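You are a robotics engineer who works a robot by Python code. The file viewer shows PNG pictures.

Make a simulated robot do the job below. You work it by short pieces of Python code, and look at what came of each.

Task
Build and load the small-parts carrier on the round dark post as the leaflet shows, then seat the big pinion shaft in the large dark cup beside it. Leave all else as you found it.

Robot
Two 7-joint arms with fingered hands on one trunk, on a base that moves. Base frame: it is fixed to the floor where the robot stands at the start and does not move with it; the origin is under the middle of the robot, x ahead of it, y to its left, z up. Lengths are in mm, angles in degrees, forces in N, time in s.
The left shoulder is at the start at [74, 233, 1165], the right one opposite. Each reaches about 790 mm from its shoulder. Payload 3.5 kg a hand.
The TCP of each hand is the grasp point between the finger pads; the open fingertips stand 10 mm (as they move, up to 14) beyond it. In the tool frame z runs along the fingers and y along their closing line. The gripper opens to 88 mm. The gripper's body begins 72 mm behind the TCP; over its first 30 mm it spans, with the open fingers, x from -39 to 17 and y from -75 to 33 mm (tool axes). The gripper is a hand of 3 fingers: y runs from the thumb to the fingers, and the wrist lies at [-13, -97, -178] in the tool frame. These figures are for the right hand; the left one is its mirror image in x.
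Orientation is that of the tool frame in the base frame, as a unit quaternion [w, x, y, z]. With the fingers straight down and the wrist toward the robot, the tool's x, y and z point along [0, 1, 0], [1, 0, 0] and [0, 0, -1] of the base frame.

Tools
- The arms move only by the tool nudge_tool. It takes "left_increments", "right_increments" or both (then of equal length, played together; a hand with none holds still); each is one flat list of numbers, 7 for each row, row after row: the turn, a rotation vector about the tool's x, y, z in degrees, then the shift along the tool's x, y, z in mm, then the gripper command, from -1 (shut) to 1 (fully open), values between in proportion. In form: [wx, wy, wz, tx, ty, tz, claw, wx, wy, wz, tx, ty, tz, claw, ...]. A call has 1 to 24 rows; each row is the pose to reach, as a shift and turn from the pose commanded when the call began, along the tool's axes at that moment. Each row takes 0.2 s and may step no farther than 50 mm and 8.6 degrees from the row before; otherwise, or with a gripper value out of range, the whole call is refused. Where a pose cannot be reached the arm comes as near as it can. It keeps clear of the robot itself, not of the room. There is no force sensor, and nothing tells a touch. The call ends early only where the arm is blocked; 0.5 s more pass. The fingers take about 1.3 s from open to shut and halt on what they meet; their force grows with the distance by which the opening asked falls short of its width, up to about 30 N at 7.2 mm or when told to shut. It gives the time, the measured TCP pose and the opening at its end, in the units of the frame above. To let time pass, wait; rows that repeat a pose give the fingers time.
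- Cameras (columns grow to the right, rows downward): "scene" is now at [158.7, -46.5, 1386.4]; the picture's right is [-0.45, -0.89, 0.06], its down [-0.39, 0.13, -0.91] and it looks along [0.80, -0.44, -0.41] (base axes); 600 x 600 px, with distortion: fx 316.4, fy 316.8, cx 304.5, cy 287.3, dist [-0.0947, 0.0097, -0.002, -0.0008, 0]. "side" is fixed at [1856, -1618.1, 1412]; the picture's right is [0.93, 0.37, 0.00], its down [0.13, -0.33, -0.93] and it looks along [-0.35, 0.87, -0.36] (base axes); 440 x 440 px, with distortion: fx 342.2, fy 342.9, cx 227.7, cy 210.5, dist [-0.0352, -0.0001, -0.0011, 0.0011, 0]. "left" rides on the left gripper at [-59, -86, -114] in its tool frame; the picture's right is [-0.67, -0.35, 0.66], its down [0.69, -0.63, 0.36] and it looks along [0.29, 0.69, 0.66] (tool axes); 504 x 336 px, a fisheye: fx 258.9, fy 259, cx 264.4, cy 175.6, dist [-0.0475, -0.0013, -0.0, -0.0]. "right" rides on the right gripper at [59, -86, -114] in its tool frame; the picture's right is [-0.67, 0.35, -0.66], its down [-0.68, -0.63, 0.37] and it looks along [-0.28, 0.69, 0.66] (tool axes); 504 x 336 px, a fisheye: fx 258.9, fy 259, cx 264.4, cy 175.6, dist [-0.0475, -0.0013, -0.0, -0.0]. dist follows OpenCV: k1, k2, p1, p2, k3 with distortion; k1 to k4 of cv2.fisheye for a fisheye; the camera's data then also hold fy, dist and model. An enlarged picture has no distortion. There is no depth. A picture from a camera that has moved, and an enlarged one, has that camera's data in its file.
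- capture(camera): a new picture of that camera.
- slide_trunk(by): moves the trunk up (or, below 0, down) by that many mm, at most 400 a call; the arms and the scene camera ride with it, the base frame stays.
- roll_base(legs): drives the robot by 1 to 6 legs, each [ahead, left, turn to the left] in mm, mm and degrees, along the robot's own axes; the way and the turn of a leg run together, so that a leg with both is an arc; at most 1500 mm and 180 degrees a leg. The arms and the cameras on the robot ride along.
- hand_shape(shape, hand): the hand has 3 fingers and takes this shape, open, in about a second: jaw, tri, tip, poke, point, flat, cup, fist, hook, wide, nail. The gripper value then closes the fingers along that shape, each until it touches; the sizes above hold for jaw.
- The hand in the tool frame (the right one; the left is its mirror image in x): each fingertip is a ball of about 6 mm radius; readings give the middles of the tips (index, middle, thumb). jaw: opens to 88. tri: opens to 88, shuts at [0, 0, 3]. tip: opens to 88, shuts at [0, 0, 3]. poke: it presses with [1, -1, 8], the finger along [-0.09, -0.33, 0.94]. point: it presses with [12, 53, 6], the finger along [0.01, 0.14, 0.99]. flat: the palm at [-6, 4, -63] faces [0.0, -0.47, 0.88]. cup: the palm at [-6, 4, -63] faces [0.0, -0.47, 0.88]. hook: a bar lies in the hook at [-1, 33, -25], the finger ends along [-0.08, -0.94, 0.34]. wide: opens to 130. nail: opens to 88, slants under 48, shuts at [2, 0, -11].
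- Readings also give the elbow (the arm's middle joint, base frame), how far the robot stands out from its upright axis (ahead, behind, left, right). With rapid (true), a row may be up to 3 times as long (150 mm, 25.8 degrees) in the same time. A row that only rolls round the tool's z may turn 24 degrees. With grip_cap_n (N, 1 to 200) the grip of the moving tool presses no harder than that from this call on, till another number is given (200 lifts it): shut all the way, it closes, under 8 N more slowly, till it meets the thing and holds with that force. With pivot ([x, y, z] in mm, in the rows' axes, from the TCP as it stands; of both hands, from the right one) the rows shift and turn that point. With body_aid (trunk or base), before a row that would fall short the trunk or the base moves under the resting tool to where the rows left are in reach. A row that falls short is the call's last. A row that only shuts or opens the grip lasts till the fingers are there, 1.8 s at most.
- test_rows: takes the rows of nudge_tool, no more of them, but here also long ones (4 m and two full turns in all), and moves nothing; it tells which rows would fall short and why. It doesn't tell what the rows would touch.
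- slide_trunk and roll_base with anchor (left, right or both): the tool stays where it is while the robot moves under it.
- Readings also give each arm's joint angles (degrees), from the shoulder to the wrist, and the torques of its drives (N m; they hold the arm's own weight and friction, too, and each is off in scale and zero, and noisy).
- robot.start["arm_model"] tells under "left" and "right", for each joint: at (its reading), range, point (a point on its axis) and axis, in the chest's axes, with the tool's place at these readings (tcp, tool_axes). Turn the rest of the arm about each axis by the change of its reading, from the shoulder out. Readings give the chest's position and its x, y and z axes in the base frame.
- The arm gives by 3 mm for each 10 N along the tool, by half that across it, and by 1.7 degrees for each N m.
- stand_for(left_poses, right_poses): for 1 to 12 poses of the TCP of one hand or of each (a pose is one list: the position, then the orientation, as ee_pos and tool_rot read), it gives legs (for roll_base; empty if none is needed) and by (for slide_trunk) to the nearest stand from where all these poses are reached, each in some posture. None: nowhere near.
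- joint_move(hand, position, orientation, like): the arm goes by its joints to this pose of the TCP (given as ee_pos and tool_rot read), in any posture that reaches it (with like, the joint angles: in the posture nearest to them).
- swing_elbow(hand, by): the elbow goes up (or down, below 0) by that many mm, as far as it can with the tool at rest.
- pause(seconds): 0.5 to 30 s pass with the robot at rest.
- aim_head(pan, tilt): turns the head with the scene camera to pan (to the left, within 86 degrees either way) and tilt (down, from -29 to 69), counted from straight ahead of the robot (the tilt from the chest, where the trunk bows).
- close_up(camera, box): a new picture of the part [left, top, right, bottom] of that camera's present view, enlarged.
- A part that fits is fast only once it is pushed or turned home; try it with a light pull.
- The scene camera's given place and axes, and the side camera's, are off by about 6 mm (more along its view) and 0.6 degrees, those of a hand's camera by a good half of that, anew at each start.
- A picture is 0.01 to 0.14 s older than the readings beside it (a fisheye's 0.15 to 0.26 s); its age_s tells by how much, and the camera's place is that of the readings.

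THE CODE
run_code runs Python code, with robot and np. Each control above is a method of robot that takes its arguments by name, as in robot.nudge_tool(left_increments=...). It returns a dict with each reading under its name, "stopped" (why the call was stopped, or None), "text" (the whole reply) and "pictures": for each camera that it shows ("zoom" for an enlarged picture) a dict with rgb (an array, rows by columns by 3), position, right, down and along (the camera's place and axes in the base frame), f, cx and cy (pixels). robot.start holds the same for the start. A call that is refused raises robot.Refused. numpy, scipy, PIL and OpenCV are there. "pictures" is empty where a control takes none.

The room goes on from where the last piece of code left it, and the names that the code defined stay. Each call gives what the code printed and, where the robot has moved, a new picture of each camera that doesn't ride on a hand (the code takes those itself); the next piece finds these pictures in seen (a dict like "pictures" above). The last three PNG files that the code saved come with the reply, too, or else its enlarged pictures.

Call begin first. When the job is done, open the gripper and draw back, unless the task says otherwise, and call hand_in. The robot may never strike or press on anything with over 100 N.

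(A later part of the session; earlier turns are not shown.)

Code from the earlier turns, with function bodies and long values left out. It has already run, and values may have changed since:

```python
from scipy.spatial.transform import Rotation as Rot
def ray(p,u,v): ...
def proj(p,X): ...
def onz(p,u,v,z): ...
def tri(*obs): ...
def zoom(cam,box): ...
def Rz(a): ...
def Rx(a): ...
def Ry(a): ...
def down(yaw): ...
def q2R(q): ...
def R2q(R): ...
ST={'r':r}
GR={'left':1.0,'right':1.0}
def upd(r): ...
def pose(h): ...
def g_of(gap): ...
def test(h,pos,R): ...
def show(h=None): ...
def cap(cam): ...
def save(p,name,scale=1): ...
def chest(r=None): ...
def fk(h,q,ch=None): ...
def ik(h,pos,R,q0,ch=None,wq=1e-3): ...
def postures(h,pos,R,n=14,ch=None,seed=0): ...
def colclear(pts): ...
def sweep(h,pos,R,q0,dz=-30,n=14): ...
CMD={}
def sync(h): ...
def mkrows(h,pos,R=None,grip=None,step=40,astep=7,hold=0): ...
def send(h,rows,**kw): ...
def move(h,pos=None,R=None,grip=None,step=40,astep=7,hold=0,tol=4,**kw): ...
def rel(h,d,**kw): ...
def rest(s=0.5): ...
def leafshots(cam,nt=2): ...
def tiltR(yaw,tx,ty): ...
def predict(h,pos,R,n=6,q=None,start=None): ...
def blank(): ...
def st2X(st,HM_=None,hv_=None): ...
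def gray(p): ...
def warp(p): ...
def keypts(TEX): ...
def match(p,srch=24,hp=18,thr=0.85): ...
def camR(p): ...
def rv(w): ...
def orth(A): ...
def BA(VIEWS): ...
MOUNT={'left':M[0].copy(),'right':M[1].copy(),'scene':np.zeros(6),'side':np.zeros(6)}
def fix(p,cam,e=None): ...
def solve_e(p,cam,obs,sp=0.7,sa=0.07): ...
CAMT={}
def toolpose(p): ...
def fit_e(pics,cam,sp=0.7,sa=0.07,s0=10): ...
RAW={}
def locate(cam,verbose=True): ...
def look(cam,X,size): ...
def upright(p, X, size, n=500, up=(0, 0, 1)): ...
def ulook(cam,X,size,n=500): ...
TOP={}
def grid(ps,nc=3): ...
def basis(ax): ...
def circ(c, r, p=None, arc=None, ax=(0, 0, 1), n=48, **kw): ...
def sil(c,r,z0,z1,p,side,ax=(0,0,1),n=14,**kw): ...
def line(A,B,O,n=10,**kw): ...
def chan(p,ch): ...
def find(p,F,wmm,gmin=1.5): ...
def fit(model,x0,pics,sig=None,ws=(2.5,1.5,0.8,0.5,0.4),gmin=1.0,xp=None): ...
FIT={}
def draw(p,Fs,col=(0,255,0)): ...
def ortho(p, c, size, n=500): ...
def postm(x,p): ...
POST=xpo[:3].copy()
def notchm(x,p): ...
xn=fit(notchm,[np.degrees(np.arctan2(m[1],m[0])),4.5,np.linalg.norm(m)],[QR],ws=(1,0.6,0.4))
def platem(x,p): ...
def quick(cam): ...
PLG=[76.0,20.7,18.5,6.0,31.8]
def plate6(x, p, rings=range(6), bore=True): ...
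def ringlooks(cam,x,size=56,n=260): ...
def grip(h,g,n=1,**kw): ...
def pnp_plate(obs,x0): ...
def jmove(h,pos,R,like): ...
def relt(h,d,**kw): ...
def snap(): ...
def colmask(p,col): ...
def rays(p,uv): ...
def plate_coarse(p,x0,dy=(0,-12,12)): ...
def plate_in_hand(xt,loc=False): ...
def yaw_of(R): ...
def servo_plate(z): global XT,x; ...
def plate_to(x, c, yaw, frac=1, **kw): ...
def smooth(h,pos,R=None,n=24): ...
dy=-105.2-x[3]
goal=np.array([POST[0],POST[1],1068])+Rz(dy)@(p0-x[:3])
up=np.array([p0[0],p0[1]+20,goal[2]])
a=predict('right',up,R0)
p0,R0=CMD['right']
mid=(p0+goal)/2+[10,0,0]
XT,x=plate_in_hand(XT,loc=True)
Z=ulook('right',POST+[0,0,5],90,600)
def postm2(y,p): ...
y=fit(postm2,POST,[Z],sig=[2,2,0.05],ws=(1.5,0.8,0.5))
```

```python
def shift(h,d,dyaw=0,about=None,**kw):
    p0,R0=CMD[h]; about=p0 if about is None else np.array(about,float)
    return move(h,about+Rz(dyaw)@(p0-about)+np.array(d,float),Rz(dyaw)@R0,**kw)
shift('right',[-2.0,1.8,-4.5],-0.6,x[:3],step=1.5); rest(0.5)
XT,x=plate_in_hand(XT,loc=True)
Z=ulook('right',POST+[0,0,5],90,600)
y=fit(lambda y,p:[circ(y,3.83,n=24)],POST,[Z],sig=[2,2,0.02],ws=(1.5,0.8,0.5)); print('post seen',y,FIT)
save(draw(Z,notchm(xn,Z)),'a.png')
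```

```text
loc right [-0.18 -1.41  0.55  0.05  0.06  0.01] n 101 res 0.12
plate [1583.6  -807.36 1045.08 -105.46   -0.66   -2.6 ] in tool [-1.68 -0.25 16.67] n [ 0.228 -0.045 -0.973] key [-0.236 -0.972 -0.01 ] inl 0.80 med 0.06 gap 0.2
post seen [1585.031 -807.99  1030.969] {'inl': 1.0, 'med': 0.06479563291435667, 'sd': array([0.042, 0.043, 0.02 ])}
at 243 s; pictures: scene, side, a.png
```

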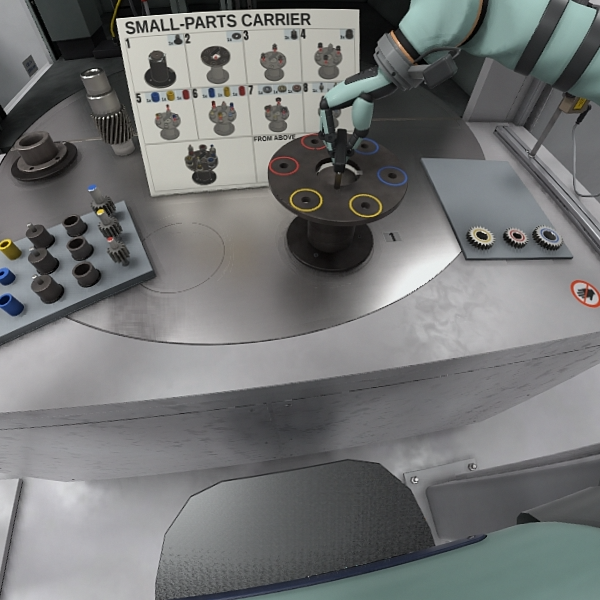

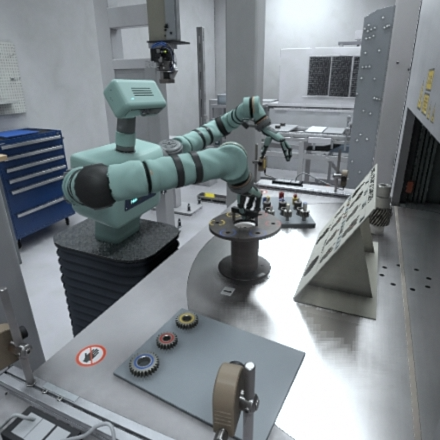

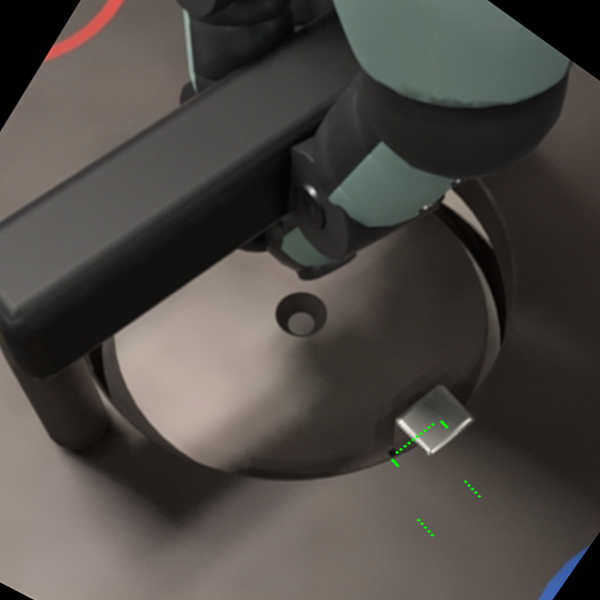

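```python
shift('right',[0.6,-0.4,-2],0.2,x[:3],step=1); shift('right',[0,0,-13],step=1.2); rest(0.5)
XT,x=plate_in_hand(XT,loc=True); print(ST['r']['right_joint torques'])
locate('scene')
save(grid([ulook('scene',POST+[0,0,5],130,600),ulook('right',POST+[0,0,5],90,600)],2),'a.png')
```

```text
loc right [-0.47 -1.81 -0.59 -0.05 -0.05  0.01] n 110 res 0.12
plate [1584.05 -808.3  1032.47 -105.18   -0.02    0.06] in tool [-1.2  -0.42 15.93] n [ 0.188 -0.034 -0.982] key [-0.24  -0.971 -0.012] inl 0.80 med 0.06 gap 0.2
[15.33, 3.67, 7.03, 0.22, 0.79, 0.39, 0.16]
loc scene [ 1.06  0.58 -0.2  -0.03  0.03 -0.05] n 168 res 0.03
at 247 s; pictures: scene, side, a.png
```

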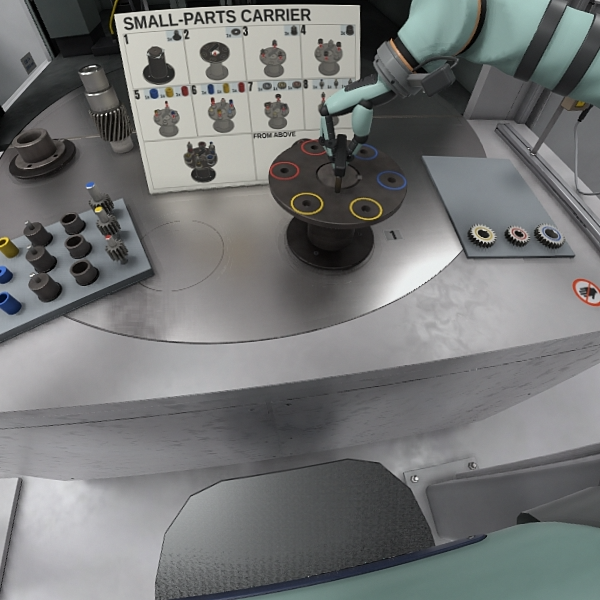

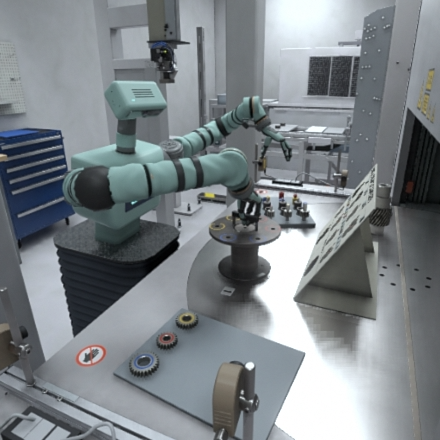

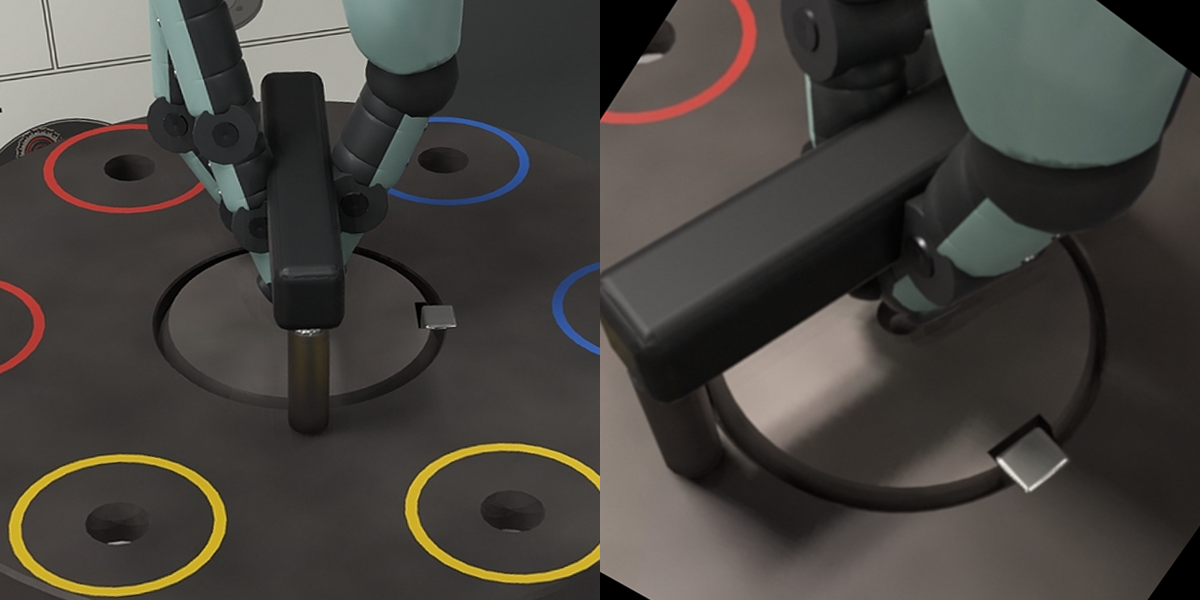

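```python
r=grip('right',g_of(40),3); print(r['right_fingertips'],r['right_finger_gap'])
rel('right',[0,0,55],step=8); move('right',CMD['right'][0]+[0,0,10],down(45)); rest()
XT=(np.array([0,0,82.]),down(45).T@Rz(-105.2)); XT,x=plate_in_hand(XT,loc=True)
RP=ringlooks('right',x); locate('scene'); SP=ringlooks('scene',x)
xs=fit(plate6,x,SP,sig=[3,3,3,2,2,2],gmin=1.5); print('scene only',xs)
xb=fit(plate6,x,SP+RP,sig=[3,3,3,2,2,2],gmin=1.5); print('both',xb,FIT)
Z=ulook('right',POST,90,600); Z2=ulook('scene',POST,90,600)
y=fit(lambda y,p:[circ(y,3.83,n=24),circ(y,28.6,n=40)],POST,[Z,Z2],sig=[2,2,2],ws=(1.5,0.8,0.5)); print('post seen',y,FIT)
save(grid([Z,Z2],2),'a.png')
```

```text
[[4.7, 25.9, 2.7], [-10.4, 25.4, 2.9], [0.4, -26.4, 1.8]] 39.0
loc right [ 0.26 -0.29 -0.04  0.04  0.11 -0.1 ] n 123 res 0.08
plate [1583.73 -808.05 1032.62 -105.22   -0.07    0.06] in tool [ 1.91 -2.15 79.22] n [ 0.003 -0.005 -1.   ] key [-0.494 -0.87   0.003] inl 0.94 med 0.07 gap 39.0
loc scene [ 1.12  0.58 -0.06 -0.03  0.04 -0.04] n 164 res 0.03
scene only [1583.186 -807.688 1031.933 -105.207   -0.009   -0.077]
both [1583.863 -807.887 1031.459 -105.215   -0.028   -0.148] {'inl': 0.11287878787878788, 'med': 0.10437424044477353, 'sd': array([0.016, 0.008, 0.013, 0.007, 0.009, 0.008])}
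post seen [1585.041 -808.209 1030.932] {'inl': 0.5, 'med': 0.06491474625417669, 'sd': array([0.052, 0.025, 0.056])}
at 253 s; pictures: scene, side, a.png
```

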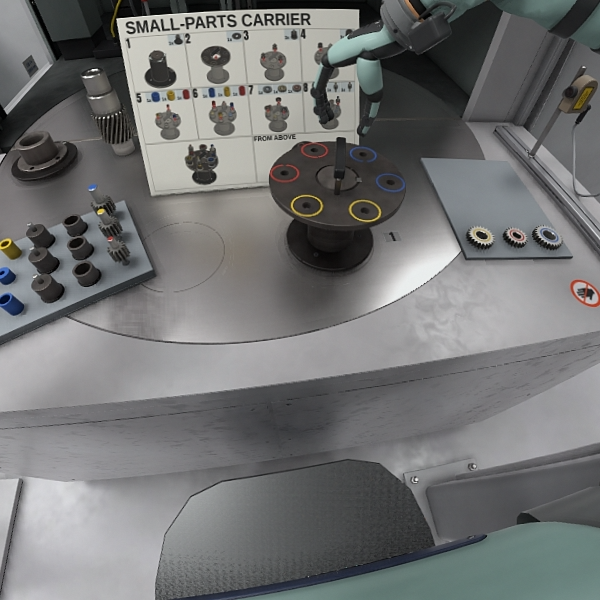

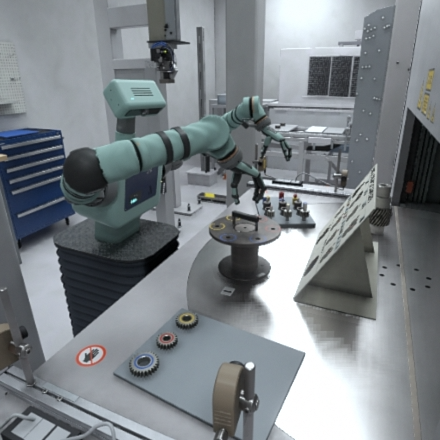

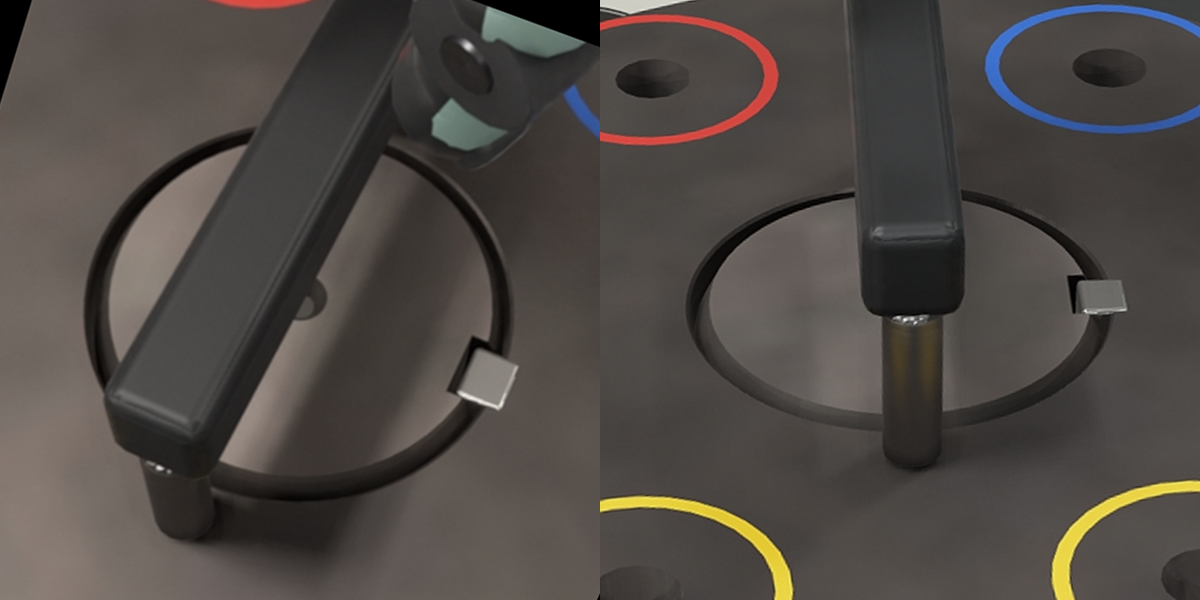

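```python
def pl7(y,p):
    PLG[0]=y[6]; return plate6(y,p)
y=fit(pl7,[*xb[:4],0,0,76],SP+RP,sig=[3,3,3,2,.02,.02,2],gmin=1.5,ws=(1,.6,.4)); print(y,FIT); PLG[0]=y[6]; XPL=y[:6].copy(); XPL[4:]=0
def slot(k): a=np.radians(XPL[3]+60*k); return XPL[:3]+PLG[0]*np.array([np.cos(a),np.sin(a),0])
OBS=(np.array([1675,-1030,1025.]),down(50))
print(predict('right',[1675,-1030,1120],down(50)))
move('right',[1675,-1030,1120],down(50)); move('right',*OBS,step=20); rest(); show('right')
print(predict('left',[1526,-363,1020],down(-22.5)))
pr=locate('right'); print(proj(pr,[slot(k) for k in range(6)]))
save(pr,'a.png')
```

```text
[1584.329 -807.984 1031.151 -105.228    0.01    -0.03    76.363] {'inl': 0.13200757575757577, 'med': 0.0881690828876462, 'sd': array([0.016, 0.008, 0.015, 0.006, 0.008, 0.008, 0.011])}
{'clear': 77, 'endclear': 93, 'err': np.float64(0.0), 'q': array([105.,  72., -77.,  55., -83.,  92., 110.]), 'elbow': array([ 1346., -1117.,  1221.])}
right [ 1674.8 -1029.3  1022.7] yaw 50.0 z [-0.004, -0.001, -1.0] gap 39.1 elbow [1338.0, -1138.5, 1179.9] q [91.8, 74.3, -73.1, 65.3, -79.3, 77.6, 115.4]
base [1050.7, -682.0, -0.3] out [672.0, 244.0, 569.0, 524.0] chest [1079.9, -682.5, 1118.6] t 257.7
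{'clear': 650, 'endclear': 652, 'err': np.float64(0.0), 'q': array([ 67., 103., -50., 121., 111., -61.,  36.]), 'elbow': array([1199., -160., 1201.])}
loc right [-0.12 -0.99  0.63  0.    0.02 -0.01] n 187 res 0.07
[[118.947  -0.59 ]
 [201.87   15.307]
 [218.26   -9.993]
 [181.215 -42.177]
 [125.464 -54.877]
 [ 86.199 -37.607]]
at 258 s; pictures: scene, side, a.png
```

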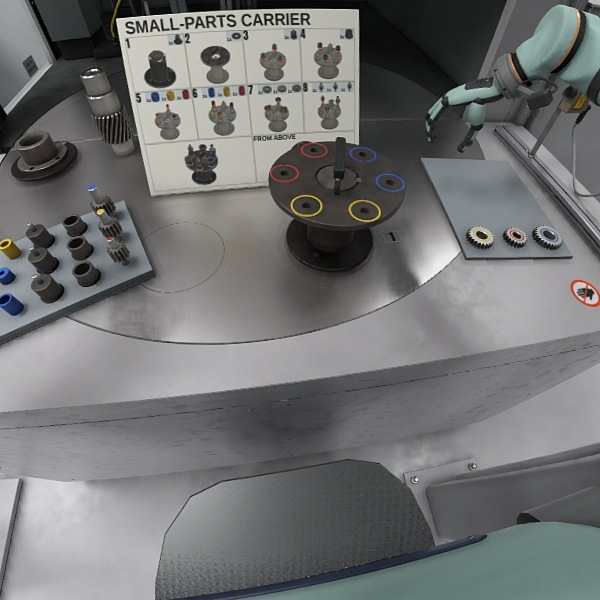

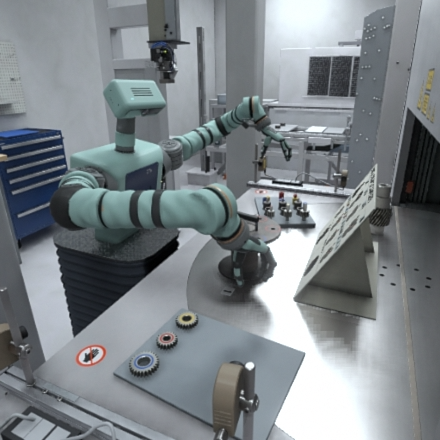

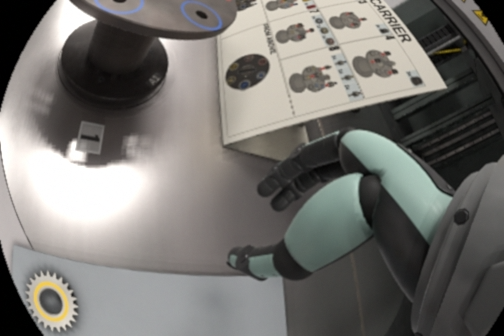

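```python
def cam_in_tool(h):
    m=MOUNT[h]; C=CAMT[h][1]; return CAMT[h][0]+C@m[:3],C@rv(m[3:])
def aimpose(h,campos,X,px,R0,roll=0):
    t,C=cam_in_tool(h); raw=RAW[h]; d=camR(raw).T@ray(raw,*px)[1]; a=R0@C@d
    b=np.array(X,float)-campos; b/=np.linalg.norm(b); w=np.cross(a,b); w=w/np.linalg.norm(w)*np.degrees(np.arccos(a@b))
    R=rv(b*roll)@rv(w)@R0; return np.array(campos)-R@t,R
for cp in ([1575,-1040,1125],[1540,-1040,1125]):
  for roll in (-40,-20,0,20):
    pos,R=aimpose('right',np.array(cp,float),XPL[:3]+[0,0,20],(160,125),OBS[1],roll)
    print(cp,roll,np.round(pos),np.round(R[:,2],2),np.round(R[:,1],2),predict('right',pos,R))
for o in postures('left',[1526,-363,945],down(-22.5),n=12): print('  %.0f'%o[0],np.round(o[1]),np.round(o[2]))
```

```text
[1575, -1040, 1125] -40 [1657. -909. 1104.] [ 0.28  0.57 -0.77] [-0.1   0.82  0.57] {'clear': 69, 'endclear': 88, 'err': np.float64(0.0), 'q': array([ 79.,  68., -50.,  66., -51.,  84.,  68.]), 'elbow': array([ 1350., -1132.,  1133.])}
[1575, -1040, 1125] -20 [1660. -917. 1077.] [ 0.07  0.56 -0.83] [0.18 0.81 0.56] {'clear': 76, 'endclear': 95, 'err': np.float64(0.0), 'q': array([ 81.,  66., -55.,  60., -52.,  86.,  83.]), 'elbow': array([ 1358., -1124.,  1131.])}
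[1575, -1040, 1125] 0 [1652. -925. 1052.] [-0.14  0.57 -0.81] [0.44 0.77 0.47] {'clear': 79, 'endclear': 96, 'err': np.float64(0.0), 'q': array([ 80.,  65., -59.,  58., -52.,  88.,  98.]), 'elbow': array([ 1360., -1123.,  1126.])}
[1575, -1040, 1125] 20 [1636. -931. 1030.] [-0.33  0.61 -0.72] [0.65 0.7  0.3 ] {'clear': 81, 'endclear': 92, 'err': np.float64(0.0), 'q': array([ 79.,  66., -62.,  59., -51.,  89., 114.]), 'elbow': array([ 1355., -1128.,  1121.])}
[1540, -1040, 1125] -40 [1639. -920. 1111.] [ 0.41  0.52 -0.75] [-0.04  0.83  0.56] {'clear': 47, 'endclear': 50, 'err': np.float64(0.0), 'q': array([ 72.,  77., -45.,  81., -46.,  68.,  75.]), 'elbow': array([ 1310., -1166.,  1135.])}
[1540, -1040, 1125] -20 [1643. -929. 1085.] [ 0.21  0.54 -0.82] [0.23 0.78 0.58] {'clear': 55, 'endclear': 56, 'err': np.float64(0.0), 'q': array([ 74.,  75., -50.,  76., -47.,  70.,  90.]), 'elbow': array([ 1317., -1161.,  1133.])}
[1540, -1040, 1125] 0 [1636. -936. 1059.] [-0.    0.58 -0.82] [0.49 0.71 0.51] {'clear': 57, 'endclear': 57, 'err': np.float64(0.0), 'q': array([ 73.,  75., -54.,  74., -46.,  72., 105.]), 'elbow': array([ 1318., -1160.,  1130.])}
[1540, -1040, 1125] 20 [1621. -940. 1036.] [-0.19  0.64 -0.74] [0.7  0.62 0.35] {'clear': 53, 'endclear': 53, 'err': np.float64(0.0), 'q': array([ 72.,  76., -58.,  74., -45.,  72., 121.]), 'elbow': array([ 1313., -1164.,  1127.])}
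  23 [  26.   62.    4.  121.   97. -102.   44.] [1224. -186.  985.]
  23 [ 29.  86. -14. 121.  96. -71.  40.] [1206. -151. 1098.]
  16 [ 128.   -3.  131.  123.  -32. -100.  -87.] [1398. -579. 1226.]
  7 [ 100.  -16.  100.  123.    6. -140.  -47.] [1400. -596. 1084.]
  7 [ -23.  135.   13.  117.  -80.   17. -165.] [1227. -227. 1293.]
  6 [  81.  102.  -79.  123. -110.   45. -166.] [1210. -162. 1199.]
  6 [ 36.  25.  25. 121. 151. 158.  99.] [1285. -327.  882.]
  5 [ 137.   98. -142.  122. -107.   33. -159.] [1220. -181. 1249.]
  1 [  43.   97.  -35.  122. -114.   56. -171.] [1206. -153. 1156.]
  0 [  41.   96.  -32.  122. -115.   58. -172.] [1206. -152. 1150.]
  0 [  25.   74.   -3.  121. -134.   86.  172.] [1213. -162. 1038.]
at 258 s; pictures: none, as the robot has not moved
```

```python
for cp in ([1610,-1130,1140],[1590,-1130,1140]):
  for roll in (-20,0,20):
    pos,R=aimpose('right',np.array(cp,float),XPL[:3]+[0,0,20],(160,90),OBS[1],roll)
    print(cp,roll,np.round(pos),np.round(R[:,2],2),np.round(R[:,1],2),predict('right',pos,R))
OBS=aimpose('right',np.array([1610,-1130,1140.]),XPL[:3]+[0,0,20],(160,90),OBS[1],0)
pr_=predict('right',*OBS)
if pr_['clear']>50 and pr_['err']<1:
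    move('right',*OBS,grip=g_of(20),step=15,astep=4); rest(); show('right'); pr=locate('right'); save(pr,'a.png')
upd(robot.swing_elbow(hand='left',by=-90)); show('left')
```

```text
[1610, -1130, 1140] -20 [ 1691. -1009.  1082.] [ 0.04  0.51 -0.86] [0.18 0.84 0.51] {'clear': 82, 'endclear': 144, 'err': np.float64(12.9), 'q': array([ 95.,  52., -73.,  11., -66., 127.,  49.]), 'elbow': array([ 1408., -1050.,  1158.])}
[1610, -1130, 1140] 0 [ 1677. -1018.  1054.] [-0.2   0.49 -0.85] [0.41 0.83 0.38] {'clear': 85, 'endclear': 143, 'err': np.float64(18.6), 'q': array([ 93.,  52., -78.,  11., -67., 130.,  63.]), 'elbow': array([ 1408., -1052.,  1147.])}
[1610, -1130, 1140] 20 [ 1655. -1026.  1032.] [-0.43  0.5  -0.75] [0.58 0.79 0.19] {'clear': 87, 'endclear': 141, 'err': np.float64(19.1), 'q': array([ 91.,  52., -82.,  11., -70., 135.,  75.]), 'elbow': array([ 1407., -1055.,  1135.])}
[1590, -1130, 1140] -20 [ 1679. -1013.  1085.] [ 0.09  0.51 -0.86] [0.21 0.83 0.51] {'clear': 78, 'endclear': 123, 'err': np.float64(0.2), 'q': array([ 91.,  59., -65.,  25., -64., 116.,  59.]), 'elbow': array([ 1387., -1087.,  1156.])}
[1590, -1130, 1140] 0 [ 1666. -1021.  1057.] [-0.15  0.5  -0.85] [0.44 0.81 0.4 ] {'clear': 82, 'endclear': 139, 'err': np.float64(2.3), 'q': array([ 92.,  54., -73.,  13., -69., 128.,  64.]), 'elbow': array([ 1404., -1060.,  1148.])}
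[1590, -1130, 1140] 20 [ 1644. -1028.  1034.] [-0.38  0.52 -0.76] [0.62 0.76 0.21] {'clear': 84, 'endclear': 138, 'err': np.float64(2.9), 'q': array([ 90.,  53., -78.,  12., -71., 134.,  76.]), 'elbow': array([ 1403., -1063.,  1136.])}
left [1553.9 -380.3 1131. ] yaw 0.2 z [0.001, -0.001, -1.0] gap 87.7 elbow [1313.0, -197.6, 1124.6] q [68.4, 74.1, -12.3, 111.9, 121.9, -131.4, 90.7]
base [1050.7, -682.0, -0.3] out [673.0, 244.0, 561.0, 525.0] chest [1082.4, -683.4, 1115.2] t 259.0
at 259 s; pictures: scene, side
```

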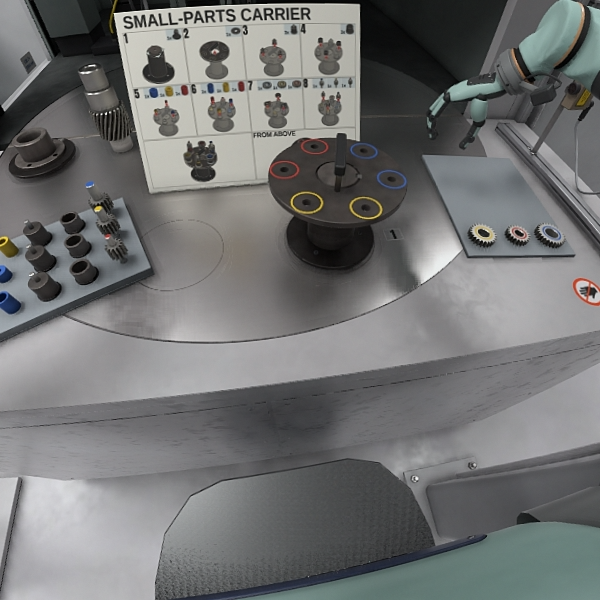

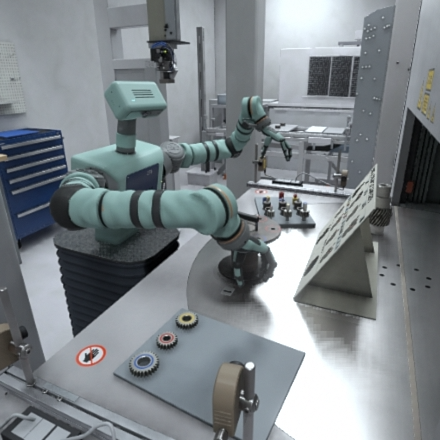

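```python
OBS=aimpose('right',np.array([1560,-1130,1140.]),XPL[:3]+[0,0,20],(160,90),OBS[1] if False else down(50),-5)
pr_=predict('right',*OBS); print(OBS[0],pr_)
if pr_['clear']>50 and pr_['err']<1:
    move('right',*OBS,grip=g_of(20),step=15,astep=4); rest(); show('right'); pr=locate('right'); save(pr,'a.png')
def path(h,L):
    q=np.array(ST['r'][h+'_joint angles']);st=CMD[h]
    for pos,R in L:
        R=down(R) if np.isscalar(R) else R
        pr=predict(h,pos,R,q=q,start=st); print(np.round(pos),pr); q=pr['q']; st=(np.array(pos,float),R)
path('left',[([1526,-363,1020],-22.5),([1526,-363,940],-22.5),([1526,-363,1120],-22.5),(slot(0)+[0,0,90],-22.5),(slot(0)+[0,0,25],-22.5),(slot(2)+[0,0,90],-22.5),([1606,-195,1100],-22.5),([1606,-195,930],-22.5)])
```

```text
[ 1652.191 -1026.392  1067.413] {'clear': 73, 'endclear': 80, 'err': np.float64(0.0), 'q': array([ 84.,  72., -63.,  48., -55.,  99.,  83.]), 'elbow': array([ 1343., -1141.,  1147.])}
right [ 1651.6 -1025.5  1066.6] yaw 61.1 z [-0.009, 0.504, -0.863] gap 20.1 elbow [1336.6, -1146.1, 1148.9] q [83.8, 72.5, -63.1, 49.1, -54.9, 98.5, 84.0]
base [1050.7, -682.0, -0.3] out [637.0, 244.0, 561.0, 570.0] chest [1081.7, -683.1, 1115.5] t 262.3
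loc right [-0.21 -1.96 -0.63  0.01 -0.02  0.03] n 215 res 0.04
[1526 -363 1020] {'clear': 652, 'endclear': 654, 'err': np.float64(0.0), 'q': array([  38.,   57.,   12.,  119.,  114., -127.,   58.]), 'elbow': array([1275., -206.,  990.])}
[1526 -363  940] {'clear': 654, 'endclear': 654, 'err': np.float64(0.0), 'q': array([  29.,   44.,   14.,  121.,  100., -125.,   47.]), 'elbow': array([1248., -242.,  918.])}
[1526 -363 1120] {'clear': 653, 'endclear': 653, 'err': np.float64(0.0), 'q': array([  55.,   71.,    4.,  111.,  129., -129.,   64.]), 'elbow': array([1294., -188., 1086.])}
[1564. -882. 1121.] {'clear': 390, 'endclear': 390, 'err': np.float64(0.1), 'q': array([ 112.,    2.,  -44.,   60.,   89., -115.,   88.]), 'elbow': array([1410., -582., 1178.])}
[1564. -882. 1056.] {'clear': 390, 'endclear': 390, 'err': np.float64(0.0), 'q': array([ 104.,    2.,  -49.,   67.,   83., -111.,   90.]), 'elbow': array([1419., -570., 1134.])}
[1658. -789. 1121.] {'clear': 412, 'endclear': 522, 'err': np.float64(0.0), 'q': array([ 107.,   12.,  -41.,   55.,   86., -108.,   69.]), 'elbow': array([1432., -526., 1169.])}
[1606 -195 1100] {'clear': 592, 'endclear': 652, 'err': np.float64(0.0), 'q': array([  60.,   72.,    3.,   71.,  118., -121.,   21.]), 'elbow': array([1302., -192., 1098.])}
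[1606 -195  930] {'clear': 653, 'endclear': 654, 'err': np.float64(0.0), 'q': array([  36.,   58.,   13.,   79.,  100., -103.,    6.]), 'elbow': array([1266., -202.,  988.])}
at 262 s; pictures: scene, side, a.png
```

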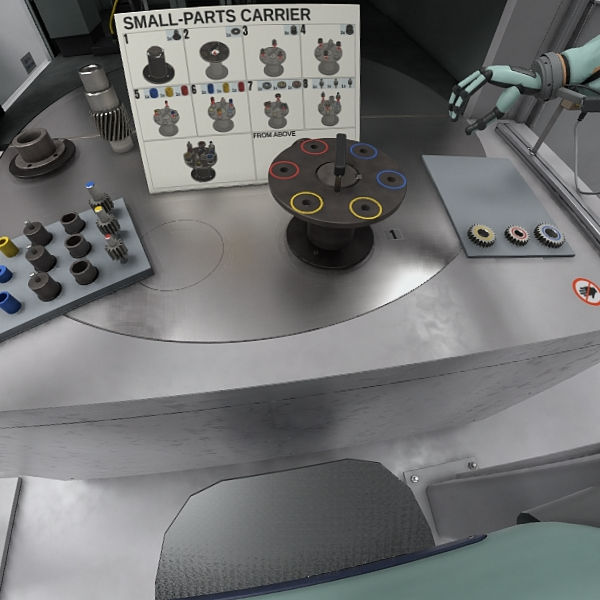

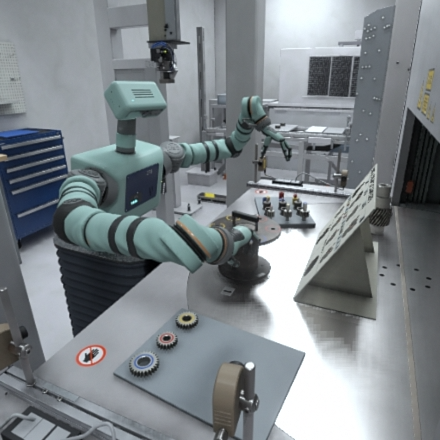

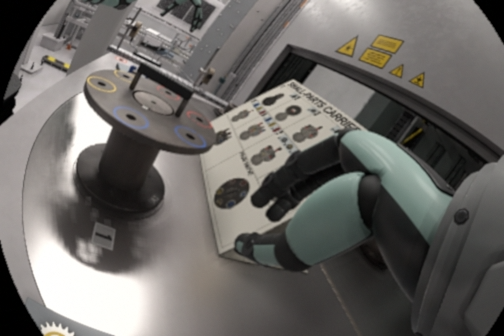

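```python
upd(robot.slide_trunk(by=70,anchor='both')); rest(); show(); print(CMD['left'][0],CMD['right'][0])
sync('left'); sync('right')
upd(robot.swing_elbow(hand='left',by=90)); show('left')
path('left',[([1526,-363,1020],-22.5),([1526,-363,940],-22.5),([1526,-363,1120],-22.5),(slot(0)+[0,0,90],-22.5),(slot(0)+[0,0,25],-22.5),(slot(2)+[0,0,90],-22.5),([1606,-195,1100],-22.5),([1606,-195,930],-22.5)])
```

```text
left [1551.7 -381.2 1131.9] yaw 0.0 z [0.001, -0.001, -1.0] gap 87.7 elbow [1292.7, -210.4, 1130.3] q [51.4, 62.2, -8.5, 113.5, 105.6, -127.9, 84.1]
right [ 1652.1 -1025.6  1066.8] yaw 61.1 z [-0.009, 0.504, -0.863] gap 20.4 elbow [1348.9, -1108.6, 1190.5] q [76.5, 59.7, -66.4, 32.4, -56.0, 102.7, 71.5]
base [1050.7, -682.0, -0.3] out [637.0, 245.0, 550.0, 572.0] chest [1054.9, -683.6, 1189.0] t 264.6
[1553.7 -381.3 1131.8] [ 1652.191 -1026.392  1067.413]
left [1551.9 -381.2 1131.9] yaw 0.0 z [0.0, 0.0, -1.0] gap 87.7 elbow [1249.4, -178.3, 1224.6] q [64.0, 82.5, -34.9, 114.3, 103.4, -97.3, 77.0]
base [1050.8, -682.1, -0.3] out [637.0, 244.0, 572.0, 572.0] chest [1056.1, -683.0, 1190.7] t 265.8
[1526 -363 1020] {'clear': 652, 'endclear': 654, 'err': np.float64(0.0), 'q': array([ 36.,  85., -26., 116.,  96., -69.,  39.]), 'elbow': array([1202., -156., 1179.])}
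[1526 -363  940] {'clear': 654, 'endclear': 654, 'err': np.float64(0.0), 'q': array([ 29.,  78., -29., 114.,  83., -62.,  36.]), 'elbow': array([1199., -161., 1132.])}
[1526 -363 1120] {'clear': 653, 'endclear': 653, 'err': np.float64(0.0), 'q': array([ 50.,  89., -25., 113., 113., -82.,  41.]), 'elbow': array([1211., -160., 1222.])}
[1564. -882. 1121.] {'clear': 390, 'endclear': 390, 'err': np.float64(0.1), 'q': array([105.,   4., -59.,  60.,  87., -97.,  84.]), 'elbow': array([1393., -566., 1238.])}
[1564. -882. 1056.] {'clear': 390, 'endclear': 390, 'err': np.float64(0.0), 'q': array([ 98.,   3., -64.,  63.,  80., -91.,  85.]), 'elbow': array([1396., -560., 1201.])}
[1658. -789. 1121.] {'clear': 412, 'endclear': 522, 'err': np.float64(0.0), 'q': array([100.,  13., -56.,  53.,  86., -89.,  64.]), 'elbow': array([1410., -514., 1231.])}
[1606 -195 1100] {'clear': 592, 'endclear': 653, 'err': np.float64(0.0), 'q': array([ 54.,  80., -26.,  70., 121., -87.,   3.]), 'elbow': array([1248., -175., 1195.])}
[1606 -195  930] {'clear': 653, 'endclear': 654, 'err': np.float64(0.0), 'q': array([ 37.,  70., -25.,  69., 109., -66., -11.]), 'elbow': array([1236., -180., 1117.])}
at 266 s; pictures: scene, side
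```

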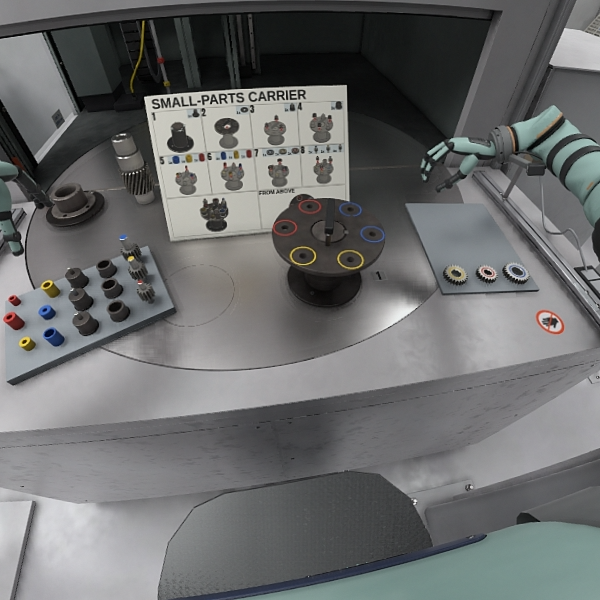

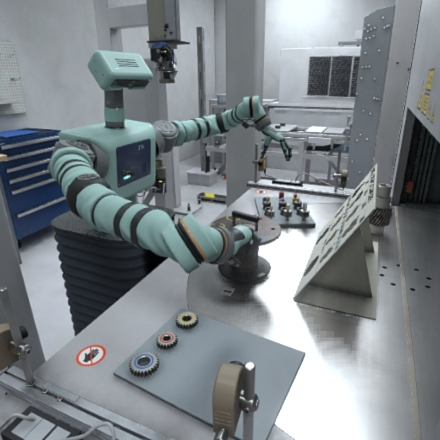

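```python
move('left',[1575,-300,1065],down(10),grip=g_of(44)); rest(); show('left')
pl=locate('left'); locate('scene')
TOP['slvR']=np.array([1554,-227,945.])
def ctr(k): return TOP[k]-[0,0,(30 if k[:3]=='pin' else 22 if k[:3]=='hol' else 11)]
def sz(k): return 85 if k[:3]=='pin' else 62
SV={k:[ulook('scene',ctr(k),sz(k),360),ulook('left',ctr(k),sz(k),360)] for k in TOP}
save(pl,'a.png'); save(grid([SV[k][1] for k in TOP],5),'b.png')
```

```text
move err left [-2.3 -3.3 -0.8] [ 0.147  0.176 -0.139]
left [1576.7 -297.8 1063.3] yaw 10.1 z [0.003, -0.003, -1.0] gap 43.0 elbow [1224.4, -167.3, 1201.7] q [50.2, 85.1, -33.6, 106.9, 91.3, -84.5, 71.6]
base [1050.7, -682.0, -0.3] out [637.0, 245.0, 583.0, 571.0] chest [1054.9, -682.8, 1191.0] t 267.3
loc left [ 0.08 -0.17 -0.16 -0.    0.   -0.  ] n 8 res 0.03
loc scene [-0.04  0.29 -0.36 -0.02 -0.03 -0.03] n 191 res 0.03
at 267 s; pictures: scene, side, a.png, b.png
```

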